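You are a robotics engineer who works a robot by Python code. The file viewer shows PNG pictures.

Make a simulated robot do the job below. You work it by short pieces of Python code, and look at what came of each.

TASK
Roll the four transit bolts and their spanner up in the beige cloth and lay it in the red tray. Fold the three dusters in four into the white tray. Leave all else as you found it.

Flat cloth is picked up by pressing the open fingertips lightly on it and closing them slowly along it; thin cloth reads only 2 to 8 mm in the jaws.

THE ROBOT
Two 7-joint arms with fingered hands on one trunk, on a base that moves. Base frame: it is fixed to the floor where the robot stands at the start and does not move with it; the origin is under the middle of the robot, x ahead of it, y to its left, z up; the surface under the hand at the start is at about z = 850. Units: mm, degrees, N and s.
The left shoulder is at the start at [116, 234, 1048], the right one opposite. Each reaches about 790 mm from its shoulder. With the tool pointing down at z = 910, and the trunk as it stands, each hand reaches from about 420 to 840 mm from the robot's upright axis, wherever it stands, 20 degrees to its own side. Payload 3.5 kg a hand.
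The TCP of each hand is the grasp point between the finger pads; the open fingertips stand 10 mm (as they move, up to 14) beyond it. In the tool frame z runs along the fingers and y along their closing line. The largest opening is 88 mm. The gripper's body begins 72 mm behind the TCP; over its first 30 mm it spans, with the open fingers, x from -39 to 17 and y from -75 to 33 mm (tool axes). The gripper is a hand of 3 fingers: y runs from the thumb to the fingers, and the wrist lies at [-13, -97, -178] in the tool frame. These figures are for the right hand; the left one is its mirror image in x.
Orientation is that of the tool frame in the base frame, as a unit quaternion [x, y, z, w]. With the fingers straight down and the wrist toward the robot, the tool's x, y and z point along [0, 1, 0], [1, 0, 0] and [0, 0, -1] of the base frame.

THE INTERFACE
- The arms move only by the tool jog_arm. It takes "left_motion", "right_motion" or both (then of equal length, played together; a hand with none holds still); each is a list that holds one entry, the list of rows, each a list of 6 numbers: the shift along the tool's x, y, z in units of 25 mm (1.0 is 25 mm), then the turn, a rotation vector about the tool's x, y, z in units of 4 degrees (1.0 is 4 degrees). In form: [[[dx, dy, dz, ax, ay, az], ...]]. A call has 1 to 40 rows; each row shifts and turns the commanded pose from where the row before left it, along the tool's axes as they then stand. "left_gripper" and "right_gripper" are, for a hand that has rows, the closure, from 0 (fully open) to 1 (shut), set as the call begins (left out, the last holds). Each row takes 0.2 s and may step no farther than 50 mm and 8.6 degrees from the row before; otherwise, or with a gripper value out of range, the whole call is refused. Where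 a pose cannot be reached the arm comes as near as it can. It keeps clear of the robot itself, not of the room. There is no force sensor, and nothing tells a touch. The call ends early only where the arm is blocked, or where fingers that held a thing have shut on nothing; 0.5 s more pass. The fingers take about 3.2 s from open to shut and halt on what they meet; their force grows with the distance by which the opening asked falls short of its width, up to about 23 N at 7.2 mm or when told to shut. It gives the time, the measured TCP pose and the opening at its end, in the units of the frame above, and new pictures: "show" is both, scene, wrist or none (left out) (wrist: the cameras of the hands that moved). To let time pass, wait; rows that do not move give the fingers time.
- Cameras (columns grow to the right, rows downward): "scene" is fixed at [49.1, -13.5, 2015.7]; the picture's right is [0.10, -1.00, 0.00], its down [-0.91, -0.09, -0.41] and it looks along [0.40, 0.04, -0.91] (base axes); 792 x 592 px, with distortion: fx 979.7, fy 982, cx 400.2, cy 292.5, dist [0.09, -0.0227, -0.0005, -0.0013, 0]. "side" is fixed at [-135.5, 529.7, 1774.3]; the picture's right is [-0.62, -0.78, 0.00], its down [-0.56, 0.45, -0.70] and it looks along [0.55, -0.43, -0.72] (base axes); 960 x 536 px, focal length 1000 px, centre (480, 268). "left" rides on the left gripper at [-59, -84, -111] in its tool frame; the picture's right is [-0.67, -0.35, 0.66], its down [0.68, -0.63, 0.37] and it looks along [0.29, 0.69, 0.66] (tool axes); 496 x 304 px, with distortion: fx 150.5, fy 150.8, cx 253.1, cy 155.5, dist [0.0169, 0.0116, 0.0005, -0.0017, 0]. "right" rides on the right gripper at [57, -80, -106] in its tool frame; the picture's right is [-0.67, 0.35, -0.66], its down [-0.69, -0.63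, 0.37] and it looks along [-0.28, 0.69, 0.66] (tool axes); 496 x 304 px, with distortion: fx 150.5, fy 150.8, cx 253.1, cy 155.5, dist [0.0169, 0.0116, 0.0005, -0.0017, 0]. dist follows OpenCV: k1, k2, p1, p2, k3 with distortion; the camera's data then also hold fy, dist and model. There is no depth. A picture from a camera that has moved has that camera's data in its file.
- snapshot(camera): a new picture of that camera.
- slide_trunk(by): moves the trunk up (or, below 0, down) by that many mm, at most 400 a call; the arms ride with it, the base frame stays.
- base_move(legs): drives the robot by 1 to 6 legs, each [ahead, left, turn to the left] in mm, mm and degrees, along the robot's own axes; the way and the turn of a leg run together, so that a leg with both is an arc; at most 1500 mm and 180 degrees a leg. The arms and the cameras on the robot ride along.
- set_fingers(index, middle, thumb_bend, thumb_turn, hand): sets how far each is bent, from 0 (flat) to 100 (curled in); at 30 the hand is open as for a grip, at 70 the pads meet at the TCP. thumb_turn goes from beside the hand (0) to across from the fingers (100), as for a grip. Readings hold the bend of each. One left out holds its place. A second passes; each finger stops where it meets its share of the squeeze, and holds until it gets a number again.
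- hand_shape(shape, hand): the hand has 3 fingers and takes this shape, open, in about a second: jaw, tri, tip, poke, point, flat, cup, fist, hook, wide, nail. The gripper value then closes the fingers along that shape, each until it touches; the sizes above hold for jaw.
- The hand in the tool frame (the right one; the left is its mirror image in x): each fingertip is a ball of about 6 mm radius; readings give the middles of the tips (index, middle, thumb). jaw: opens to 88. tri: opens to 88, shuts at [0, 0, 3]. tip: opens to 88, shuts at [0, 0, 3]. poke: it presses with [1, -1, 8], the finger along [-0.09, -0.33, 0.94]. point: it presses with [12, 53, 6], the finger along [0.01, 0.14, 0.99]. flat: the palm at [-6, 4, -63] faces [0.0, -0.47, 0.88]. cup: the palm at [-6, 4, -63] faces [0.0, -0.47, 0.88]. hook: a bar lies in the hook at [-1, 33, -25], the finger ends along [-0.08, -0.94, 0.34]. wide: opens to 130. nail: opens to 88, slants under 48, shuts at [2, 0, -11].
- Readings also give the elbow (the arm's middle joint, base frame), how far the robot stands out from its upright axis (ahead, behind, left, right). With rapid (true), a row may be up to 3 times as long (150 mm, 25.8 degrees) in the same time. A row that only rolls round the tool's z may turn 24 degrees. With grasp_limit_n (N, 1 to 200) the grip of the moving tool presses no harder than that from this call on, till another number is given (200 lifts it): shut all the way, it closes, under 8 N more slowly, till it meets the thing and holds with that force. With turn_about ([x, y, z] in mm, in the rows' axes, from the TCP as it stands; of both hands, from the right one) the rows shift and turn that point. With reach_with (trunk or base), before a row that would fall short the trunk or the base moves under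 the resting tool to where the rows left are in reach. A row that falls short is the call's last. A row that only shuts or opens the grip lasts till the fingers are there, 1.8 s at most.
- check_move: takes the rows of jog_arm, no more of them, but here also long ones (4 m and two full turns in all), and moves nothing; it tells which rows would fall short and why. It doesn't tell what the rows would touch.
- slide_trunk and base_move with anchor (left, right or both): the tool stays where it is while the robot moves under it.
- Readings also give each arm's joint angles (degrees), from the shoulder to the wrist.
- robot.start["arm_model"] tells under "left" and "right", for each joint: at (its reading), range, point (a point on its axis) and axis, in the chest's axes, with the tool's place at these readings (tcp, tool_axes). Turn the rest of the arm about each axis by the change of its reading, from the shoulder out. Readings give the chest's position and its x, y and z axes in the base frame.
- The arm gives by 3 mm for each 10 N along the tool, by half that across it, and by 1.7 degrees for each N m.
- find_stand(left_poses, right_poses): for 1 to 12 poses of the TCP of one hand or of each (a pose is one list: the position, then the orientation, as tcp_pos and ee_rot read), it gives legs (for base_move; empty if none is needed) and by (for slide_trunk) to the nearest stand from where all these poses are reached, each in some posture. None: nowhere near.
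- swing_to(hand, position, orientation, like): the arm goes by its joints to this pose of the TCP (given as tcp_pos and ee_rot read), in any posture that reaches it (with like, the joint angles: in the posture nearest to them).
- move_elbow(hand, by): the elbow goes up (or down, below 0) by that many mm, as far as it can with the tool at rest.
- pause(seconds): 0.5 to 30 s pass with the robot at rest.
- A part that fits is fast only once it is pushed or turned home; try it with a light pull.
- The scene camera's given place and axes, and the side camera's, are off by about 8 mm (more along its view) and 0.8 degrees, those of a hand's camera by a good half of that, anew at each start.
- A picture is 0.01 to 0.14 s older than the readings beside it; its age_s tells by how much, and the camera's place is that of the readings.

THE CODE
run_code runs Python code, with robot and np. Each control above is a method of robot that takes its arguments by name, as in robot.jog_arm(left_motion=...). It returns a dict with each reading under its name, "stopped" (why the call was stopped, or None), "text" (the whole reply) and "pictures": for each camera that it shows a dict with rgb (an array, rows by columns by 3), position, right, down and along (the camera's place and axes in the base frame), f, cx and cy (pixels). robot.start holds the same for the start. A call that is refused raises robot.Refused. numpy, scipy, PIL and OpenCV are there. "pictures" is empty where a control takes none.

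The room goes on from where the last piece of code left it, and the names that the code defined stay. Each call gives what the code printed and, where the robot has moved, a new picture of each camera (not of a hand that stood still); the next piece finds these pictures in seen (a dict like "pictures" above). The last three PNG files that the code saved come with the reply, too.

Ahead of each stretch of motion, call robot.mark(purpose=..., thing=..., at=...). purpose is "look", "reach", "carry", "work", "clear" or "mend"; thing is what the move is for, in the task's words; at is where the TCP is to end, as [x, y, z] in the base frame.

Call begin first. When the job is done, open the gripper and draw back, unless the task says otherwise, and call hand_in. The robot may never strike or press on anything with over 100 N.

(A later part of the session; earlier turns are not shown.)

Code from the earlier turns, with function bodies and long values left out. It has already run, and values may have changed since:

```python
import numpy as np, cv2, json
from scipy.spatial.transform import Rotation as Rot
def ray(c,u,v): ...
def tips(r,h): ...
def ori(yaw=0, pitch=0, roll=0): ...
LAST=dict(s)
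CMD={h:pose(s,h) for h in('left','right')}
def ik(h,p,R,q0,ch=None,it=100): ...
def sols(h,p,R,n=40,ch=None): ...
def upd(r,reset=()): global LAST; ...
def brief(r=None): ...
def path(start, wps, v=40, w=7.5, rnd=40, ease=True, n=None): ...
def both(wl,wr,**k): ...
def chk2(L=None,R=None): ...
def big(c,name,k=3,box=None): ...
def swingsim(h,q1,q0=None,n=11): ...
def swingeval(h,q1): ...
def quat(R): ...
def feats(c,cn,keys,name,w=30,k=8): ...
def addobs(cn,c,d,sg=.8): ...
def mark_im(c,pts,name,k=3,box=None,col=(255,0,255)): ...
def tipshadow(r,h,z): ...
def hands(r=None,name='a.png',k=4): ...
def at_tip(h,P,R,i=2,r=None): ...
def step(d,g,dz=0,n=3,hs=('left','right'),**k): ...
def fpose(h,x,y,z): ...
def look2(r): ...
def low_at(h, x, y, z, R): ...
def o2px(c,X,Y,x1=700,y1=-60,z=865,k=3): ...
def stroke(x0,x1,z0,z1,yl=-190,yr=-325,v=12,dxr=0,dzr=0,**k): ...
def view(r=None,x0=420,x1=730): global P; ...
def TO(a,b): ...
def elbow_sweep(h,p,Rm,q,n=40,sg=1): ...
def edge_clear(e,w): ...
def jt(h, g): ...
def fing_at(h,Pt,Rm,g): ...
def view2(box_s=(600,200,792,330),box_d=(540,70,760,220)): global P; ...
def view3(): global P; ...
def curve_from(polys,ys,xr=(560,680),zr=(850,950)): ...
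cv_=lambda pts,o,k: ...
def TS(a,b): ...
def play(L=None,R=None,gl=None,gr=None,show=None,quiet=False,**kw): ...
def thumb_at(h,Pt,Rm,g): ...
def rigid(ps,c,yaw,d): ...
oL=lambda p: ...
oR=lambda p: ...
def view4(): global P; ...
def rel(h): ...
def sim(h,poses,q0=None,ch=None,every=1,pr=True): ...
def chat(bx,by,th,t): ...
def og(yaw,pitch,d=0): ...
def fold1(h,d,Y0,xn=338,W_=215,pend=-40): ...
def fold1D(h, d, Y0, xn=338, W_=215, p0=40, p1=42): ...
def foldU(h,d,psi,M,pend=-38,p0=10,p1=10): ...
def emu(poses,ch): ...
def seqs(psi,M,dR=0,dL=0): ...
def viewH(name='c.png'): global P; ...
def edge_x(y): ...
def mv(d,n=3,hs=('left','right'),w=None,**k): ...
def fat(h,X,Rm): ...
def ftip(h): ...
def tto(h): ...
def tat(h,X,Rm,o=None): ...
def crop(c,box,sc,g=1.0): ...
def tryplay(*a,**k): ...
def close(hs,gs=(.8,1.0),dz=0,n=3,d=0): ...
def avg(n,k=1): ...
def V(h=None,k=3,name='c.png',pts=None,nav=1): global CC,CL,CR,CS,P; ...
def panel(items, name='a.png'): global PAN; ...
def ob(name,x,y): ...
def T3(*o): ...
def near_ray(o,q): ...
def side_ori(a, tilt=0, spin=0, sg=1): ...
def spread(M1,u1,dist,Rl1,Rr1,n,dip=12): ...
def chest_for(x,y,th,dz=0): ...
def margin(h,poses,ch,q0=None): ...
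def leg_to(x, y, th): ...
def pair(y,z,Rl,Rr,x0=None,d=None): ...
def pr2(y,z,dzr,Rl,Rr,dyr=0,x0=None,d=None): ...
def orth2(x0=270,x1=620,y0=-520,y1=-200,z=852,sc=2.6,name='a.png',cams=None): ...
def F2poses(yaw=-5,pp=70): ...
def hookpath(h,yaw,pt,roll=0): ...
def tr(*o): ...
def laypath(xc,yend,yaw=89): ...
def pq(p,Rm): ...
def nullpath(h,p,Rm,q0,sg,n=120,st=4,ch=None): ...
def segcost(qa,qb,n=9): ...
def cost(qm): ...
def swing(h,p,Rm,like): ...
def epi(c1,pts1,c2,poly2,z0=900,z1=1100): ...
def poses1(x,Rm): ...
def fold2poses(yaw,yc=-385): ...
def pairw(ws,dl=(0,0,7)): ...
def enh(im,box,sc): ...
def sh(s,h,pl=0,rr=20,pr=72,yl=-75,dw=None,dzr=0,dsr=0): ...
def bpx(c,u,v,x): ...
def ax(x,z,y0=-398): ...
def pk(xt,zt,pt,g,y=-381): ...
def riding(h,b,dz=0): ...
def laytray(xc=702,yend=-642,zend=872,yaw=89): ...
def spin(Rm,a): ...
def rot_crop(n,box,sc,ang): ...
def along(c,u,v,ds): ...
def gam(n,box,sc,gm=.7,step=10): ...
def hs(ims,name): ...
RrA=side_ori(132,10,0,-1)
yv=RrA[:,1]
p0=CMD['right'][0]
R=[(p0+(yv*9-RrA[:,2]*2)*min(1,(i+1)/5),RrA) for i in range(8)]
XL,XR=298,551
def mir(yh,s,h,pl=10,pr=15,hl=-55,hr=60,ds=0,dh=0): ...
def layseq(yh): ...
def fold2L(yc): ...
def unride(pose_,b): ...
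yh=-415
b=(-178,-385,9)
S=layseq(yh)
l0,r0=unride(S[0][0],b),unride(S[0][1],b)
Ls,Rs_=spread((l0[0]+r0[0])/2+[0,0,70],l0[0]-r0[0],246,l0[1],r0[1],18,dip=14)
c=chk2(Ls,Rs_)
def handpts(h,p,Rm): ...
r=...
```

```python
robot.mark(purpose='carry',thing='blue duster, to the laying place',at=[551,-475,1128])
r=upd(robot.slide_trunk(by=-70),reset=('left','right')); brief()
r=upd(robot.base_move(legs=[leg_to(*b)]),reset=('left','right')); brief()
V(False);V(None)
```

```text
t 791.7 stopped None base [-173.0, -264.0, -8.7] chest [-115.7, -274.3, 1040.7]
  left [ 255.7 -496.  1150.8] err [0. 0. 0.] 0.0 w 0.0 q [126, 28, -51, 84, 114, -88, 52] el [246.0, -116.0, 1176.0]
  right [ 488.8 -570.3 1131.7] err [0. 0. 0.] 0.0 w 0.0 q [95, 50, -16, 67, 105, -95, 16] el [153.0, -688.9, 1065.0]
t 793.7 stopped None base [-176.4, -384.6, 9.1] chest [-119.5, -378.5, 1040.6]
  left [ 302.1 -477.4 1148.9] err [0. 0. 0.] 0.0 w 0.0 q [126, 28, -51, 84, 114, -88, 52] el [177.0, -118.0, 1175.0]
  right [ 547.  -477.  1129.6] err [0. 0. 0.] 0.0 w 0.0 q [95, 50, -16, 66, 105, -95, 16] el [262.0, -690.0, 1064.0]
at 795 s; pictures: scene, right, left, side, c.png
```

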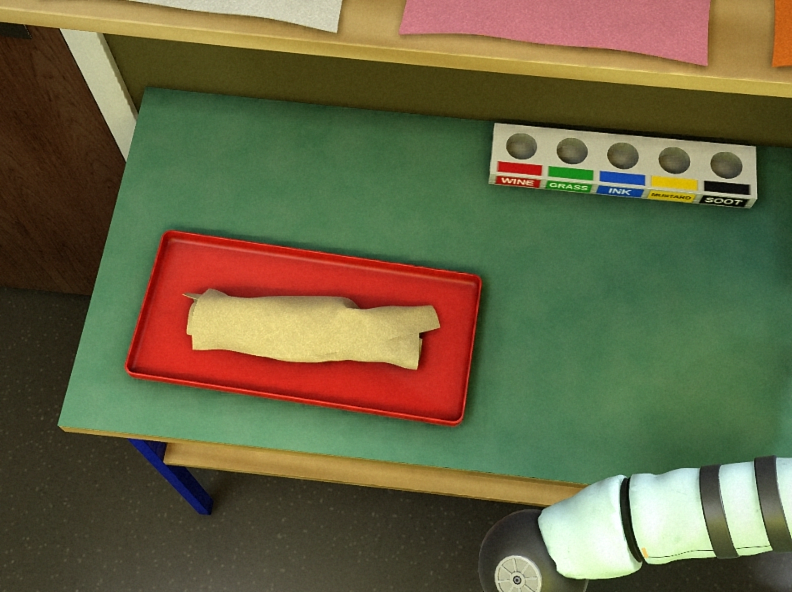

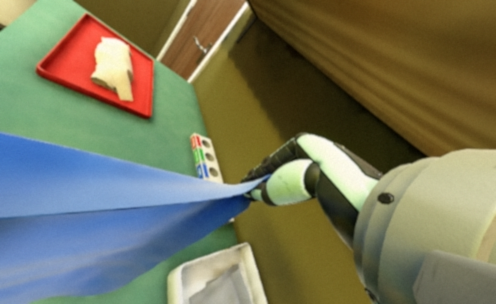

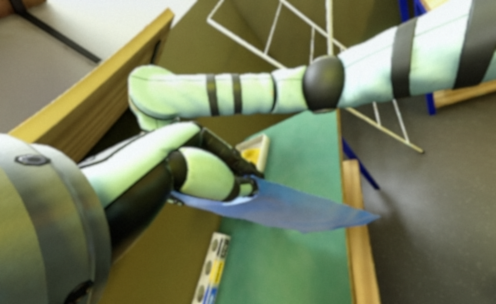

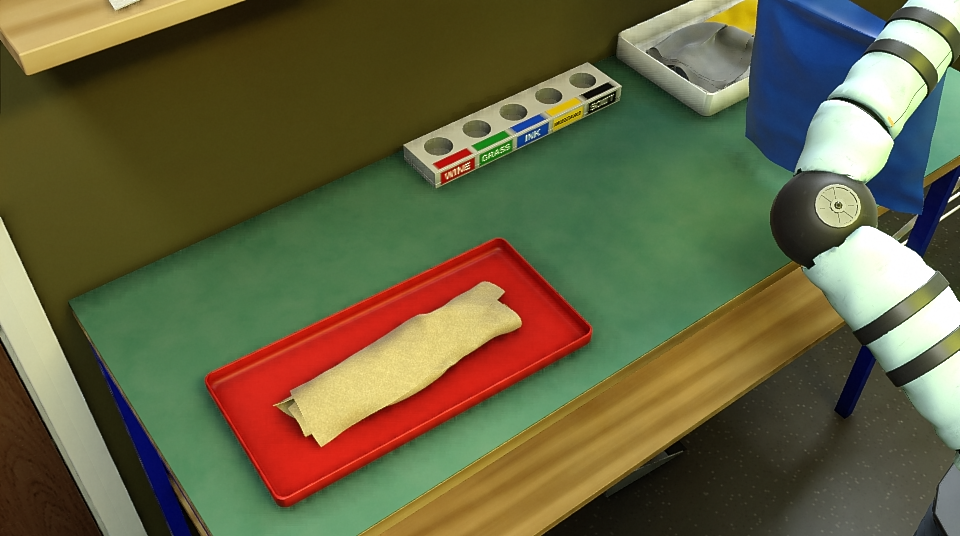

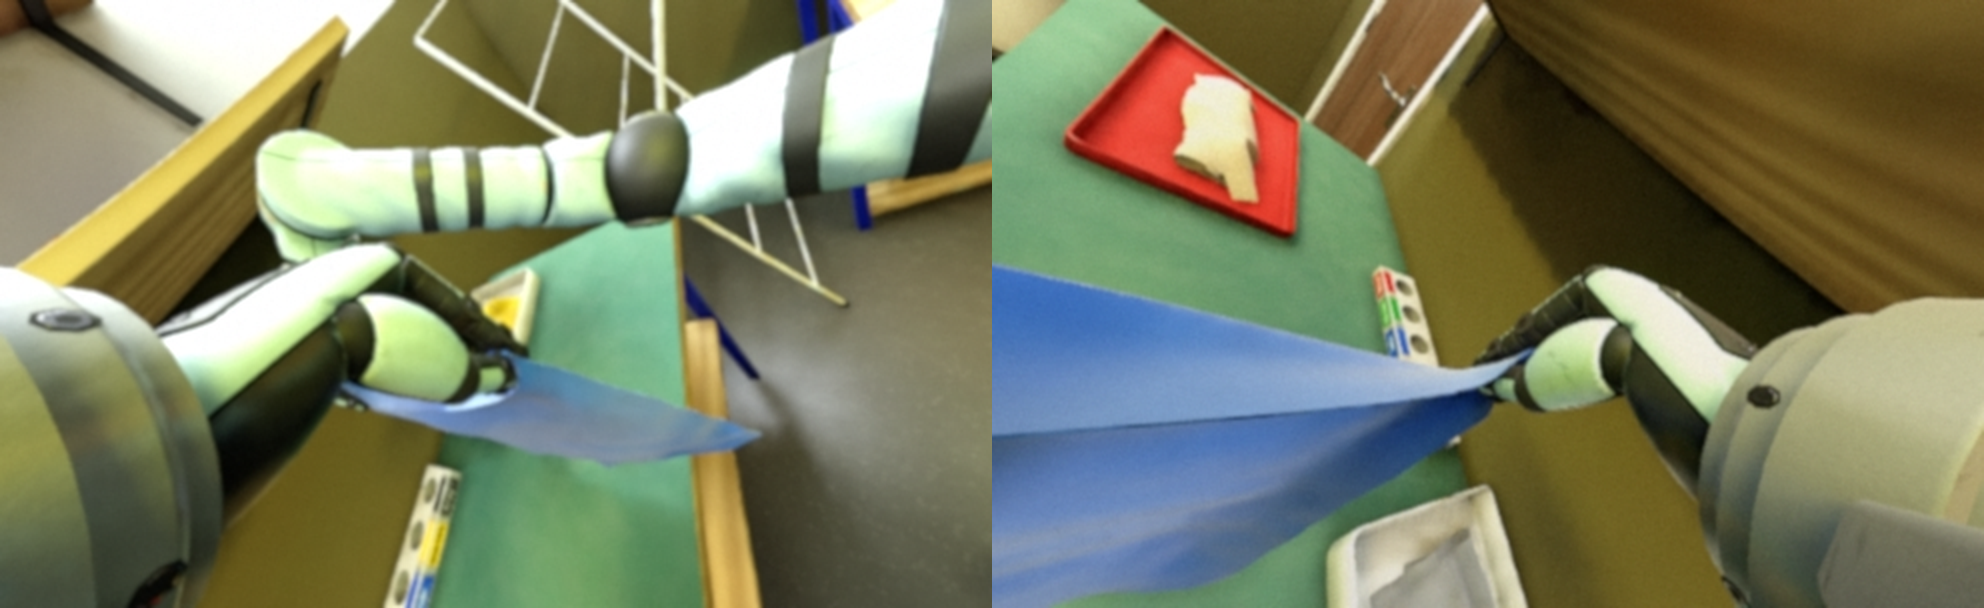

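```python
V(False,nav=3)
def bpy(c,u,v,y):
    p,r=ray(c,u,v); return p+r*(y-p[1])/r[1]
for u,v in[(746,135),(923,213),(790,170),(880,207)]: print((u,v),bpy(CS,u,v,-477).round())
tr(('side',923,213),('left',381,217))
hs([gam('left',(160,160,400,250),5,.9,20),gam('side',(730,0,960,230),3,.8,20)],'a.png')
```

```text
(746, 135) [ 515. -477.  887.]
(923, 213) [ 239. -477.  935.]
(790, 170) [ 432. -477.  877.]
(880, 207) [ 293. -477.  906.]
[ 249.5 -506.4  910.1] [0.2 0.2]
at 795 s; pictures: a.png
```

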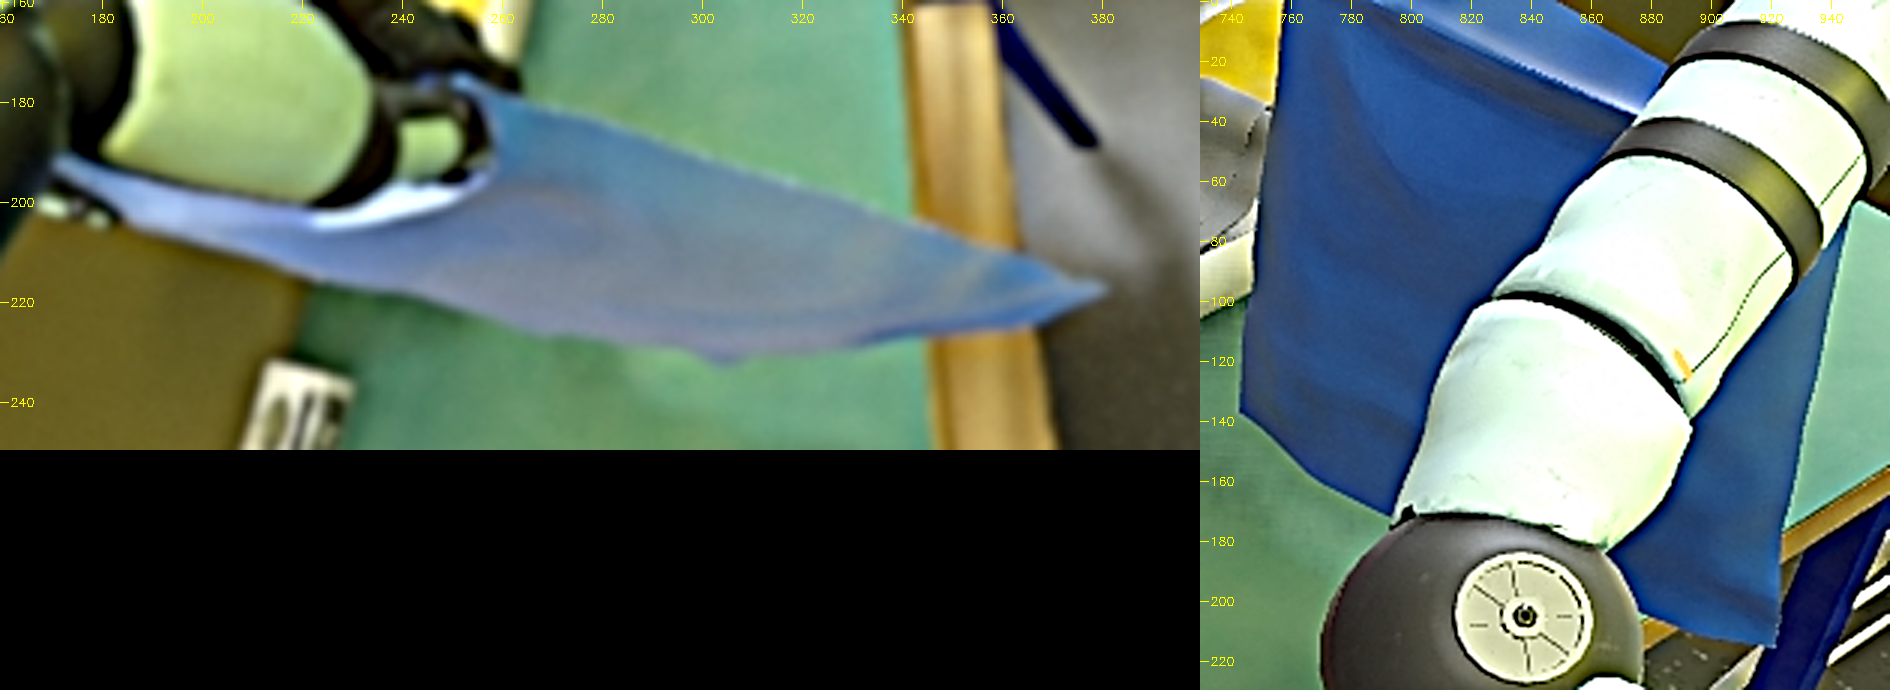

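```python
XL,XR=308,557
def pr2(y,z,pl=10,pr=22,hl=-55,hr=52,dy=0,dz=0): return (np.array([XL,y,z],float),ori(hl,pl)),(np.array([XR,y+dy,z+dz],float),ori(hr,pr))
S=[pr2(-468,1108),pr2(-420,1055),pr2(-310,975,hr=58),pr2(-212,932,pr=26,hr=62)]
L,R=both([a[0] for a in S],[a[1] for a in S],v=22,w=6,rnd=25)
c=chk2(L,R); print(len(L),c)
print([round(np.linalg.norm(handpts('left',*a)[:,None]-handpts('right',*b_)[None],axis=2).min()) for a,b_ in zip(L,R)]); sim('right',R,every=9); sim('left',L,every=9)
if 'every row' in c:
    robot.mark(purpose='work',thing='blue duster, first fold',at=[557,-385,870])
    r=tryplay(L,R,quiet=True); brief(); V(False,nav=2)
    orth2(240,600,-500,-170,852,2.4,'a.png')
```

```text
18 every row is in reach
[117, 120, 118, 118, 118, 119, 121, 122, 124, 125, 127, 129, 130, 131, 133, 134, 136, 136]
  r [ 551 -473 1120] e 0.000 [ 94  49 -16  64 104 -94  13] el [ 266 -686 1057] wr [ 463 -602 1249]
  r [ 557 -341  998] e 0.000 [ 87  33 -21  65  89 -77   6] el [ 272 -621  988] wr [ 481 -478 1126]
  r [ 557 -212  932] e 0.001 [ 91  15 -23  43  83 -59 -13] el [ 262 -524  982] wr [ 491 -364 1049]
  l [ 304 -475 1138] e 0.000 [124  29 -51  85 113 -87  51] el [ 182 -115 1165] wr [ 241 -364 1296]
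  l [ 308 -347 1002] e 0.000 [ 97  48 -49 112 103 -78  45] el [ 160   19 1059] wr [ 246 -236 1160]
  l [ 308 -212  932] e 0.000 [ 74  67 -39 118 109 -70  21] el [  70  111 1010] wr [ 246 -101 1090]
t 799.3 stopped None base [-176.4, -384.6, 9.1] chest [-120.2, -375.8, 1041.0]
  left [ 309.2 -210.4  932.1] err [1.2 1.6 0.1] 0.5 w 0.0 q [74, 67, -39, 119, 108, -70, 21] el [68.0, 113.0, 1011.0]
  right [ 557.1 -209.2  932.4] err [0.1 2.8 0.4] 0.5 w 0.0 q [90, 16, -24, 46, 82, -59, -11] el [261.0, -526.0, 982.0]
at 799 s; pictures: scene, right, left, side, a.png
```

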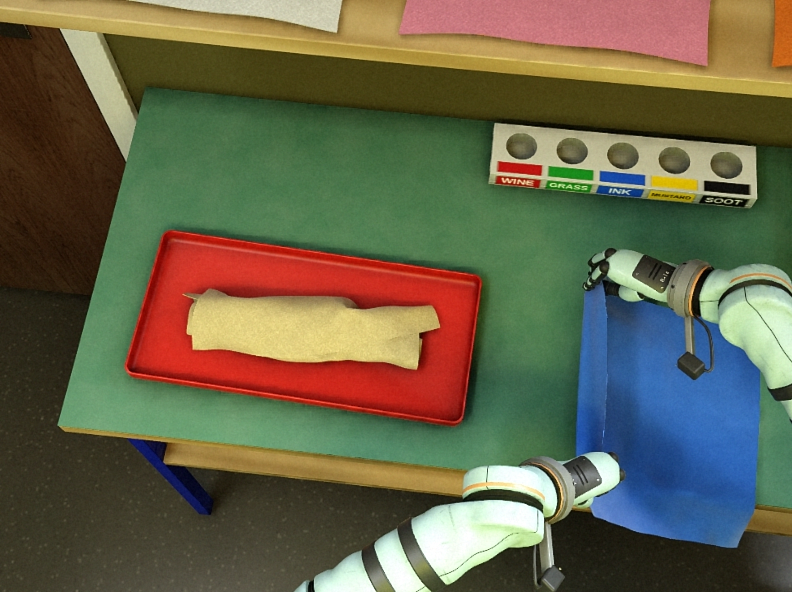

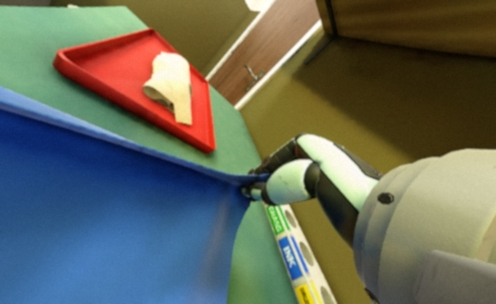

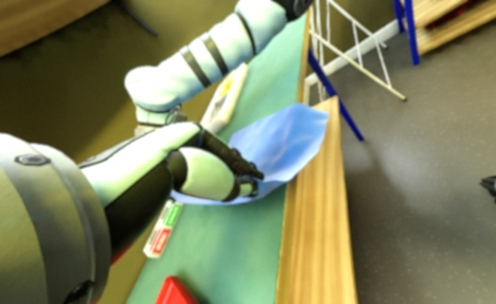

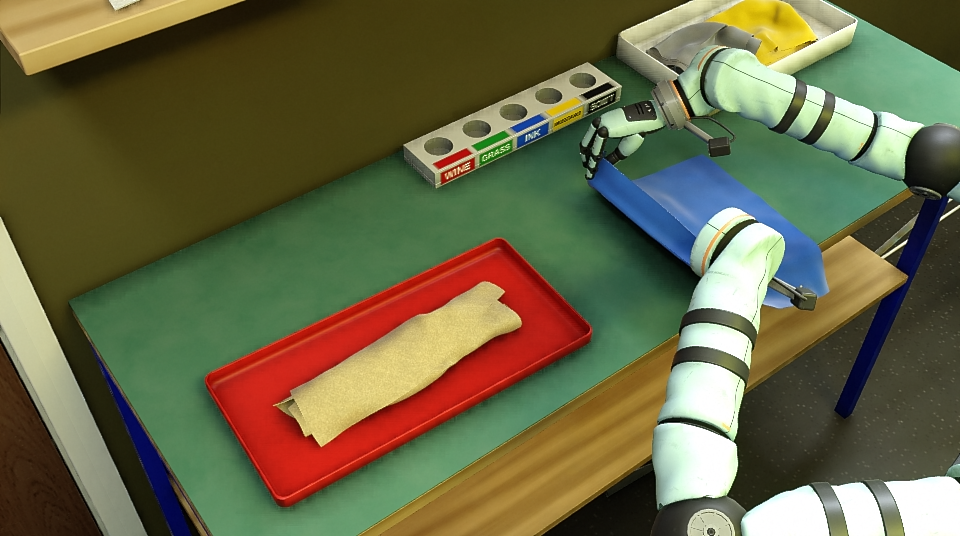

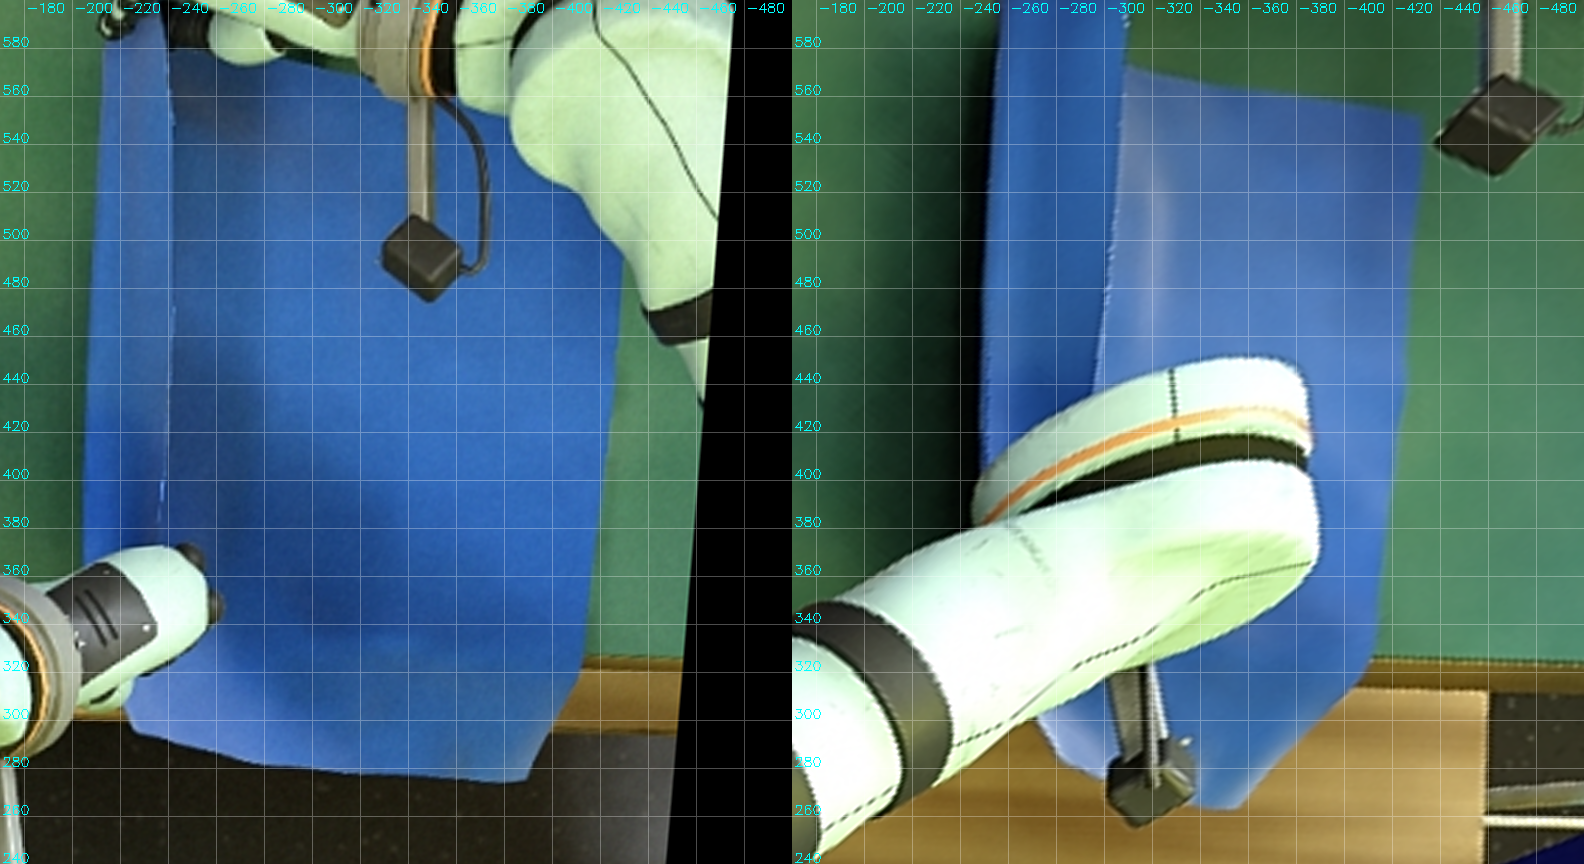

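```python
uB=np.array([.995,-.098,0]); nB=np.array([.098,.995,0]); CB=np.array([551,-433,855.])
def sb(s,h,pl,pr,hl=-60,hr=66,dw=250,dsl=0,dhl=0):
    pR=CB-12*uB+s*nB+[0,0,h]
    return (pR-dw*uB+dsl*nB+[0,0,dhl],ori(hl,pl)),(pR,ori(hr,pr))
S=[sb(185,82,8,26,-57,63,dsl=-14),sb(137,103,2,26,dsl=-4),sb(95,94,-6,28,-62,70),sb(58,64,-14,32,-66,74),sb(38,34,-20,35,-68,78)]
L,R=both([a[0] for a in S],[a[1] for a in S],v=20,w=5,rnd=22)
c=chk2(L,R); print(len(L),c)
print([round(np.linalg.norm(handpts('left',*a)[:,None]-handpts('right',*b_)[None],axis=2).min()) for a,b_ in zip(L,R)]); sim('right',R,every=9); sim('left',L,every=9)
if 'every row' in c:
    r=tryplay(L,R,quiet=True); brief(); V(False,nav=2)
    orth2(240,600,-500,-230,853,2.6,'a.png')
```

```text
12 every row is in reach
[137, 139, 141, 143, 145, 148, 151, 155, 159, 164, 168, 170]
  r [ 557 -223  934] e 0.000 [ 90  17 -23  46  84 -60 -13] el [ 263 -533  978] wr [ 492 -375 1051]
  r [ 544 -381  908] e 0.000 [ 73  31  -9  58 113 -80 -32] el [ 249 -639  921] wr [ 512 -557 1004]
  r [ 543 -394  889] e 0.001 [ 71  30  -6  54 117 -83 -38] el [ 245 -640  914] wr [ 517 -574  979]
  l [ 308 -222  934] e 0.000 [ 76  65 -41 117 108 -71  22] el [  80  106 1011] wr [ 248 -112 1094]
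  l [ 295 -358  906] e 0.000 [103  35 -64  97 118 -94  37] el [ 190  -48 1060] wr [ 290 -314 1104]
  l [ 294 -370  889] e 0.000 [104  31 -67  94 118 -95  36] el [ 196  -69 1057] wr [ 294 -337 1089]
t 802.0 stopped None base [-176.4, -384.6, 9.1] chest [-119.8, -377.4, 1041.0]
  left [ 295.2 -369.1  889.9] err [1.2 0.4 0.9] 0.5 w 0.0 q [104, 32, -67, 95, 118, -94, 37] el [194.0, -66.0, 1062.0]
  right [ 542.1 -393.   889.5] err [-0.7  1.   0.5] 0.2 w 0.0 q [70, 30, -6, 57, 116, -83, -37] el [243.0, -643.0, 911.0]
at 802 s; pictures: scene, right, left, side, a.png
```

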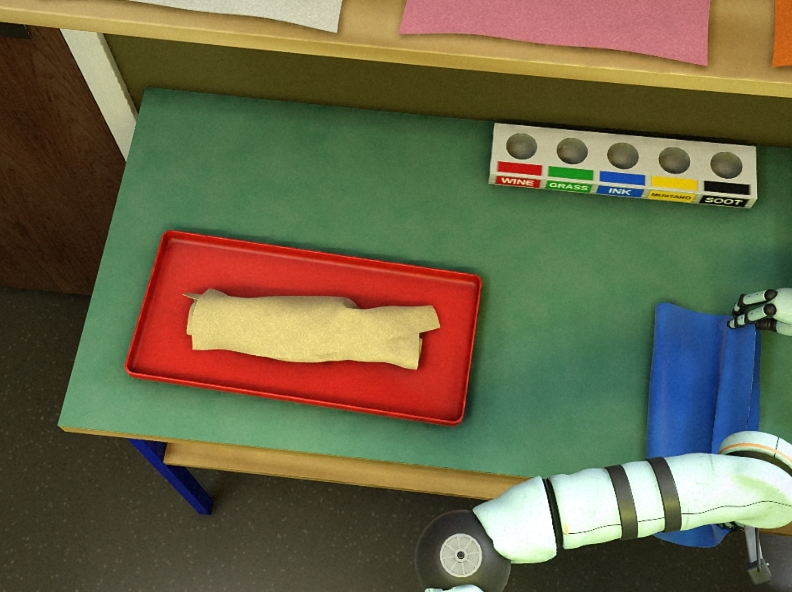

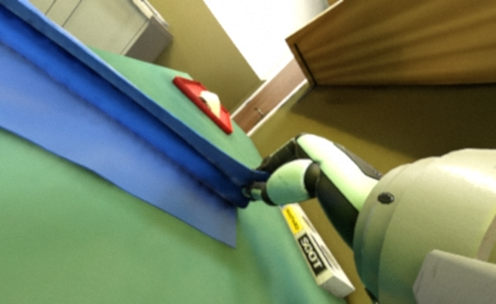

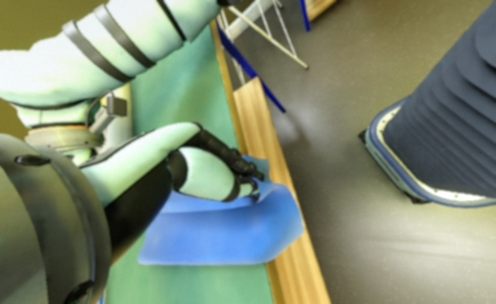

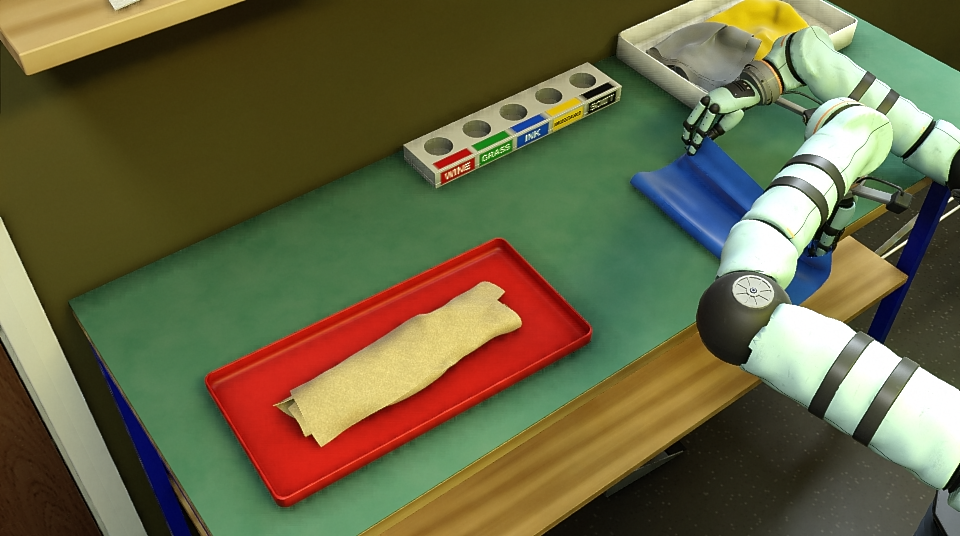

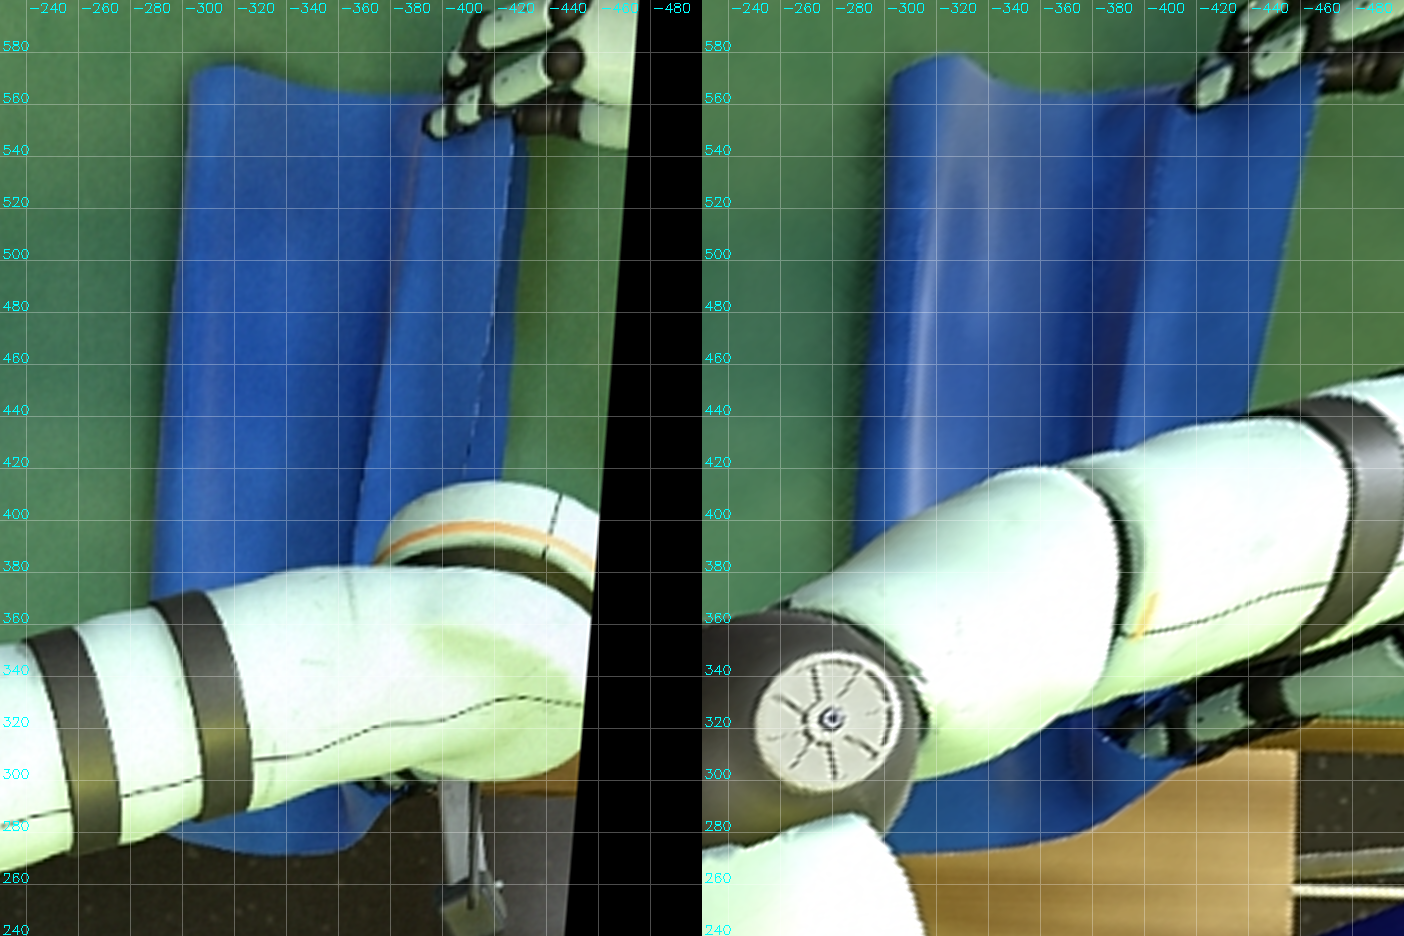

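```python
S=[sb(27,17,-25,40,-70,80,dhl=-6)]
L,R=both([a[0] for a in S],[a[1] for a in S],v=9,w=3,rnd=5)
c=chk2(L,R); print(len(L),c); sim('right',R,every=9)
if 'every row' in c:
    r=tryplay(L,R,quiet=True); brief(); V(False,nav=2)
    orth2(240,600,-500,-230,853,2.6,'a.png'); hs([gam('left',(120,120,340,290),4,.9,20),gam('right',(100,80,320,260),4,.8,20)],'b.png')
```

```text
5 every row is in reach
  r [ 543 -396  886] e 0.000 [ 71  30  -5  54 117 -84 -39] el [ 245 -641  911] wr [ 518 -577  974]
  r [ 542 -405  872] e 0.000 [ 69  29  -2  50 122 -86 -46] el [ 241 -640  903] wr [ 521 -593  946]
t 803.4 stopped None base [-176.4, -384.6, 9.1] chest [-119.7, -377.5, 1041.0]
  left [ 294.5 -380.2  867. ] err [1.5 0.3 1. ] 0.4 w 0.0 q [105, 27, -70, 90, 119, -97, 36] el [200.0, -93.0, 1057.0]
  right [ 541.4 -403.7  872.3] err [-0.3  1.3  0.3] 0.4 w 0.0 q [68, 29, -2, 53, 122, -86, -44] el [238.0, -642.0, 901.0]
at 803 s; pictures: scene, right, left, side, a.png, b.png
```

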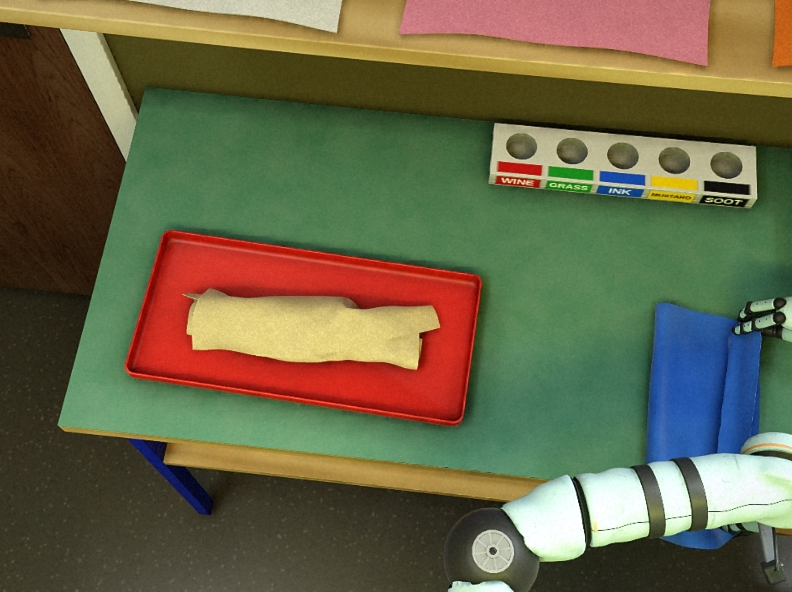

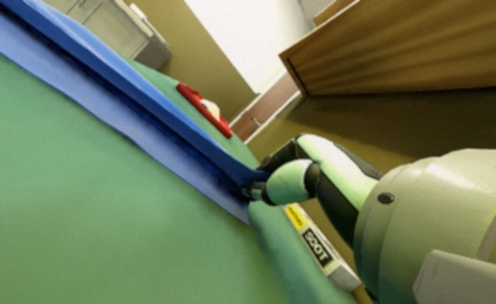

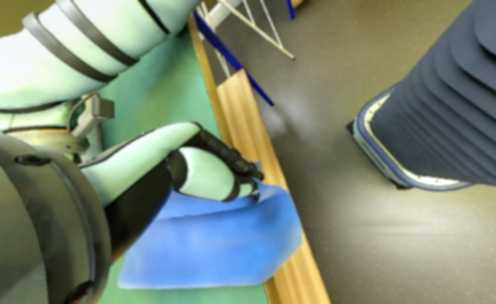

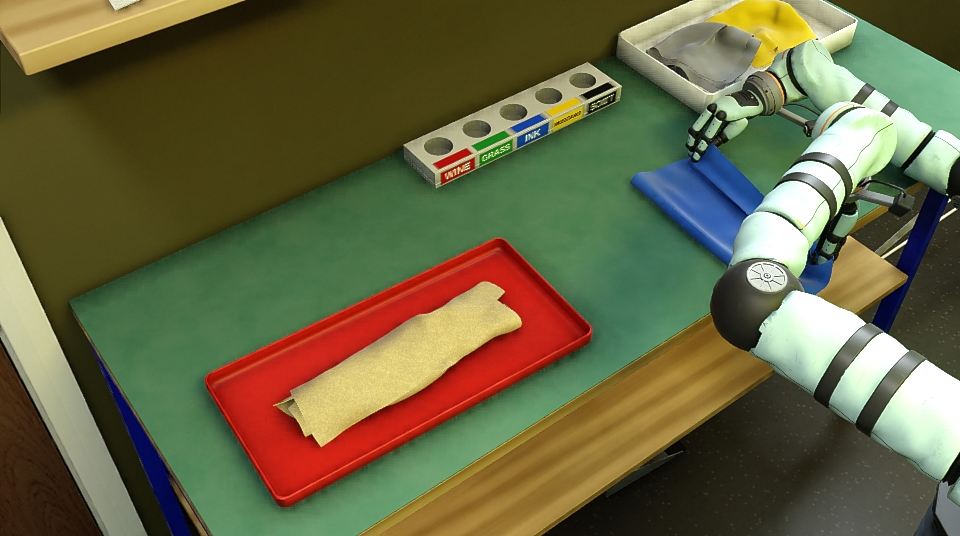

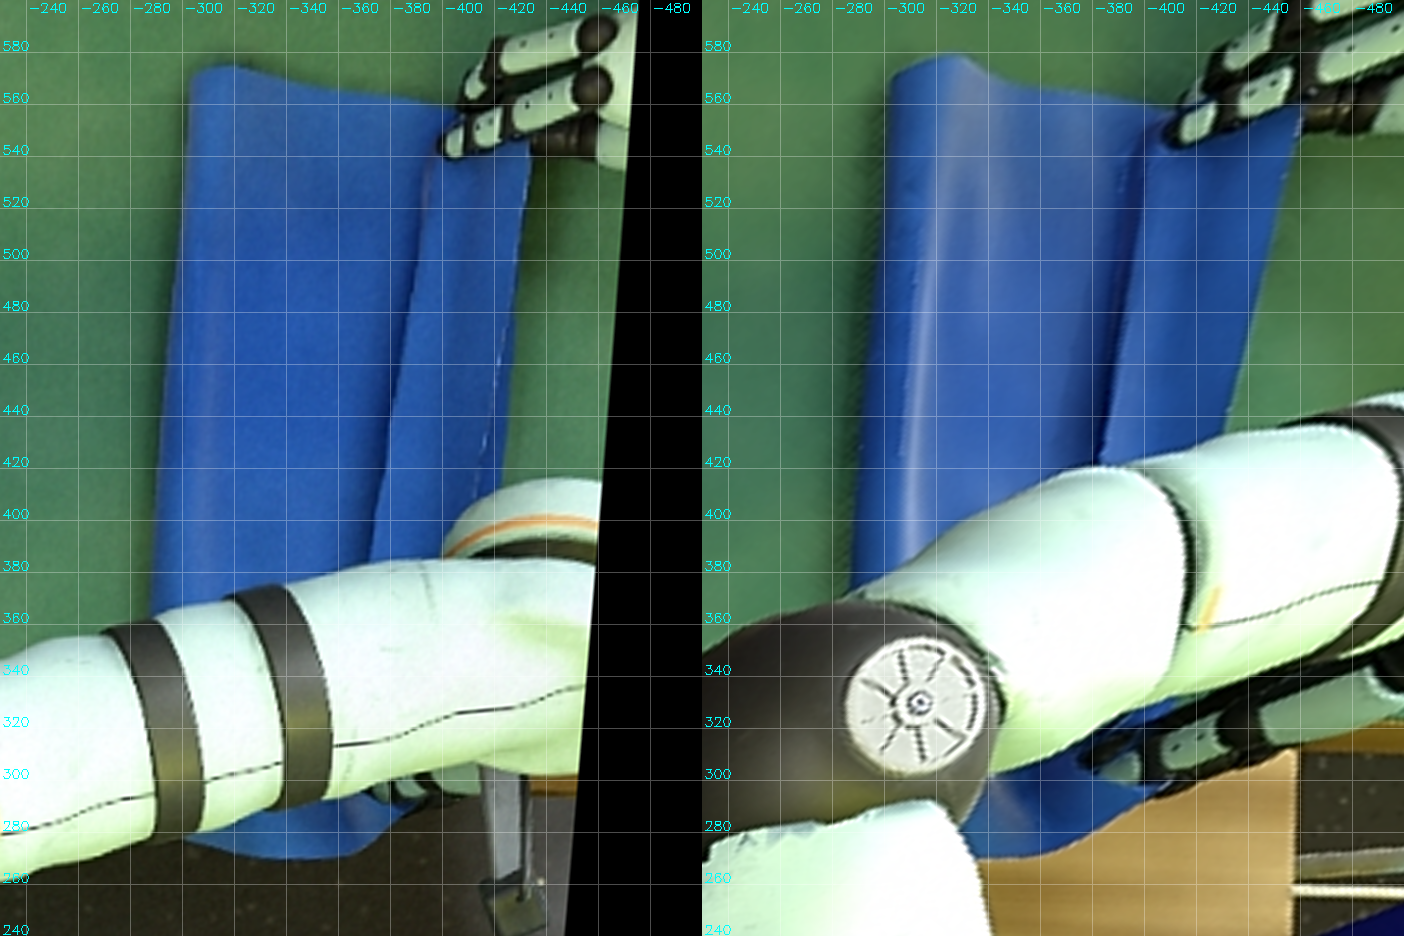

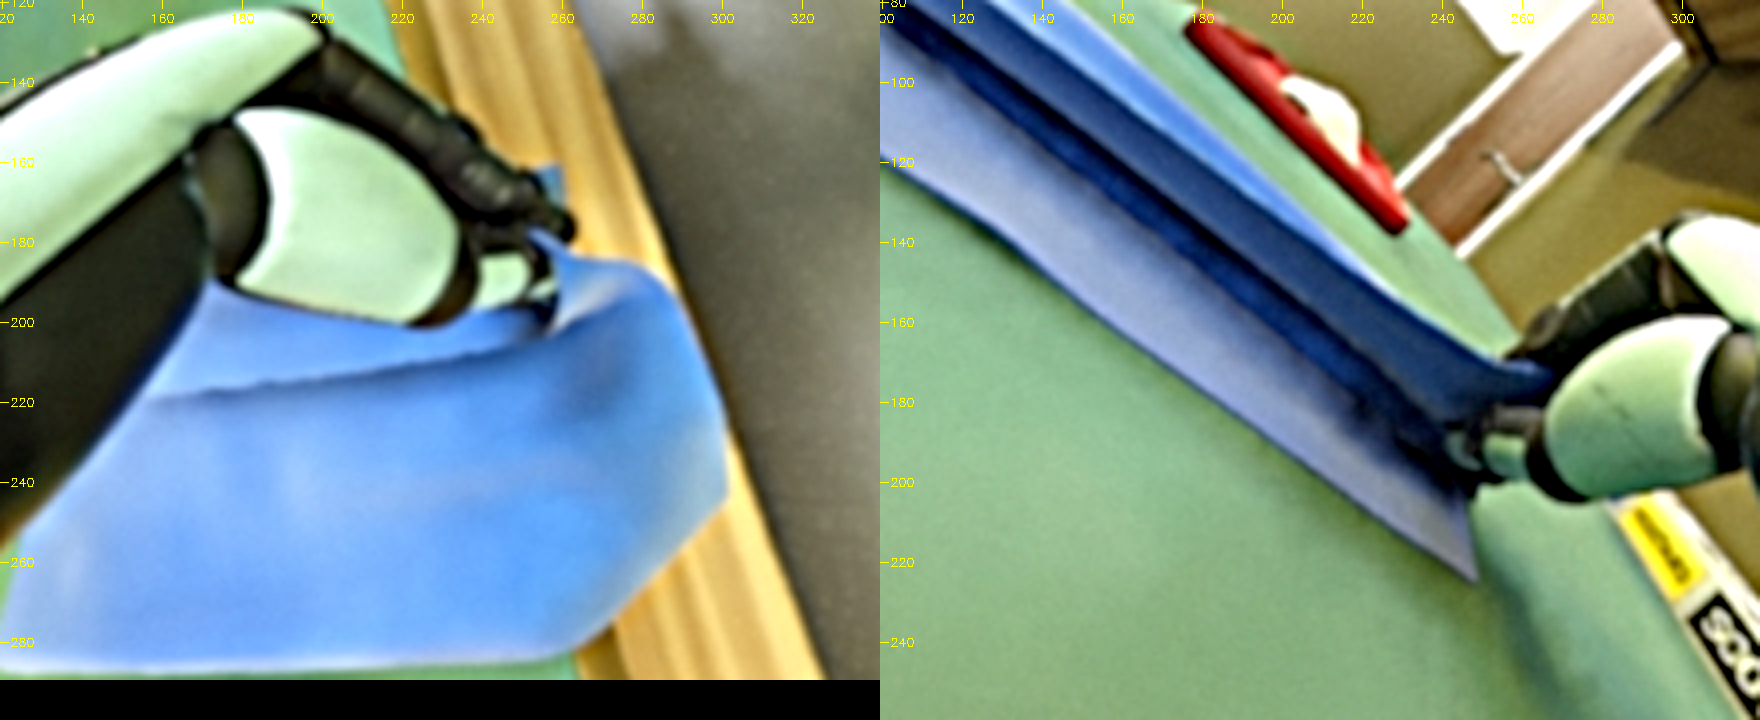

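```python
S=[sb(16,16,-27,42,-70,80,dhl=-8)]
L,R=both([a[0] for a in S],[a[1] for a in S],v=5,w=3,n=3) if False else (path(CMD['left'],[S[0][0]],n=3),path(CMD['right'],[S[0][1]],n=3))
r=tryplay(L,R,quiet=True)
robot.mark(purpose='clear',thing='blue duster, first fold',at=[500,-520,1000])
pl,Rl=CMD['left']; pr,Rr=CMD['right']
L=[(pl+[0,-1,0],Rl),(pl+[-1,-3,0],Rl),(pl+[-4,-7,0],Rl)]
R=[(pr+[0,-1,1],Rr),(pr+[0,-2,2.5],Rr),(pr+[1,-7,6],ori(80,40))]
L2=path(L[-1],[(pl+[-32,-16,14],ori(-65,-18)),((235,-385,860),ori(-30,40)),((245,-350,822),ori(-8,95))],v=30,w=8,rnd=20)
R2=path(R[-1],[(pr+[2,-30,32],ori(80,32)),((500,-520,1000),ori(45,15))],v=30,w=6,rnd=20,n=len(L2)-6)
R2=R2+[R2[-1]]*6
c=chk2(L+L2,R+R2); print(len(L2),c); sim('left',L+L2,every=5)
if 'every row' in c:
    r=tryplay(L+L2,R+R2,gl=.1,gr=.6,quiet=True); brief()
    V(False,nav=3); orth2(240,600,-500,-230,853,2.6,'a.png'); hs([gam('left',(170,140,330,290),6,.6,10)],'b.png')
```

```text
19 every row is in reach
  l [ 292 -392  863] e 0.000 [106  23 -72  86 120 -98  36] el [ 203 -113 1057] wr [ 302 -383 1065]
  l [ 256 -404  875] e 0.000 [102  32 -69 109 100 -84  54] el [ 194  -61 1048] wr [ 229 -346 1067]
  l [ 242 -391  865] e 0.000 [ 82  39 -69 136  45 -87  91] el [157  -2 956] wr [ 122 -286  990]
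  l [ 238 -374  848] e 0.000 [ 60  35 -84 134 -22 -92 109] el [ 88   2 848] wr [  57 -284  860]
  l [ 245 -352  824] e 0.000 [  49   26  -88  105  -65 -106  138] el [ 47 -35 794] wr [  75 -311  719]
  l [ 245 -350  822] e 0.000 [  48   25  -87  102  -67 -108  141] el [ 45 -40 790] wr [  80 -314  710]
t 810.1 stopped None base [-176.4, -384.6, 9.1] chest [-120.6, -377.5, 1040.4]
  left [ 245.7 -348.1  822.1] err [0.7 1.9 0.1] 0.1 w 79.0 q [48, 25, -87, 103, -68, -107, 140] el [41.0, -37.0, 788.0]
  right [ 499.8 -517.9 1000.1] err [-0.2  2.1  0.1] 0.1 w 36.4 q [70, 60, -16, 92, 102, -88, 25] el [217.9, -770.0, 987.0]
at 810 s; pictures: scene, right, left, side, a.png, b.png
```

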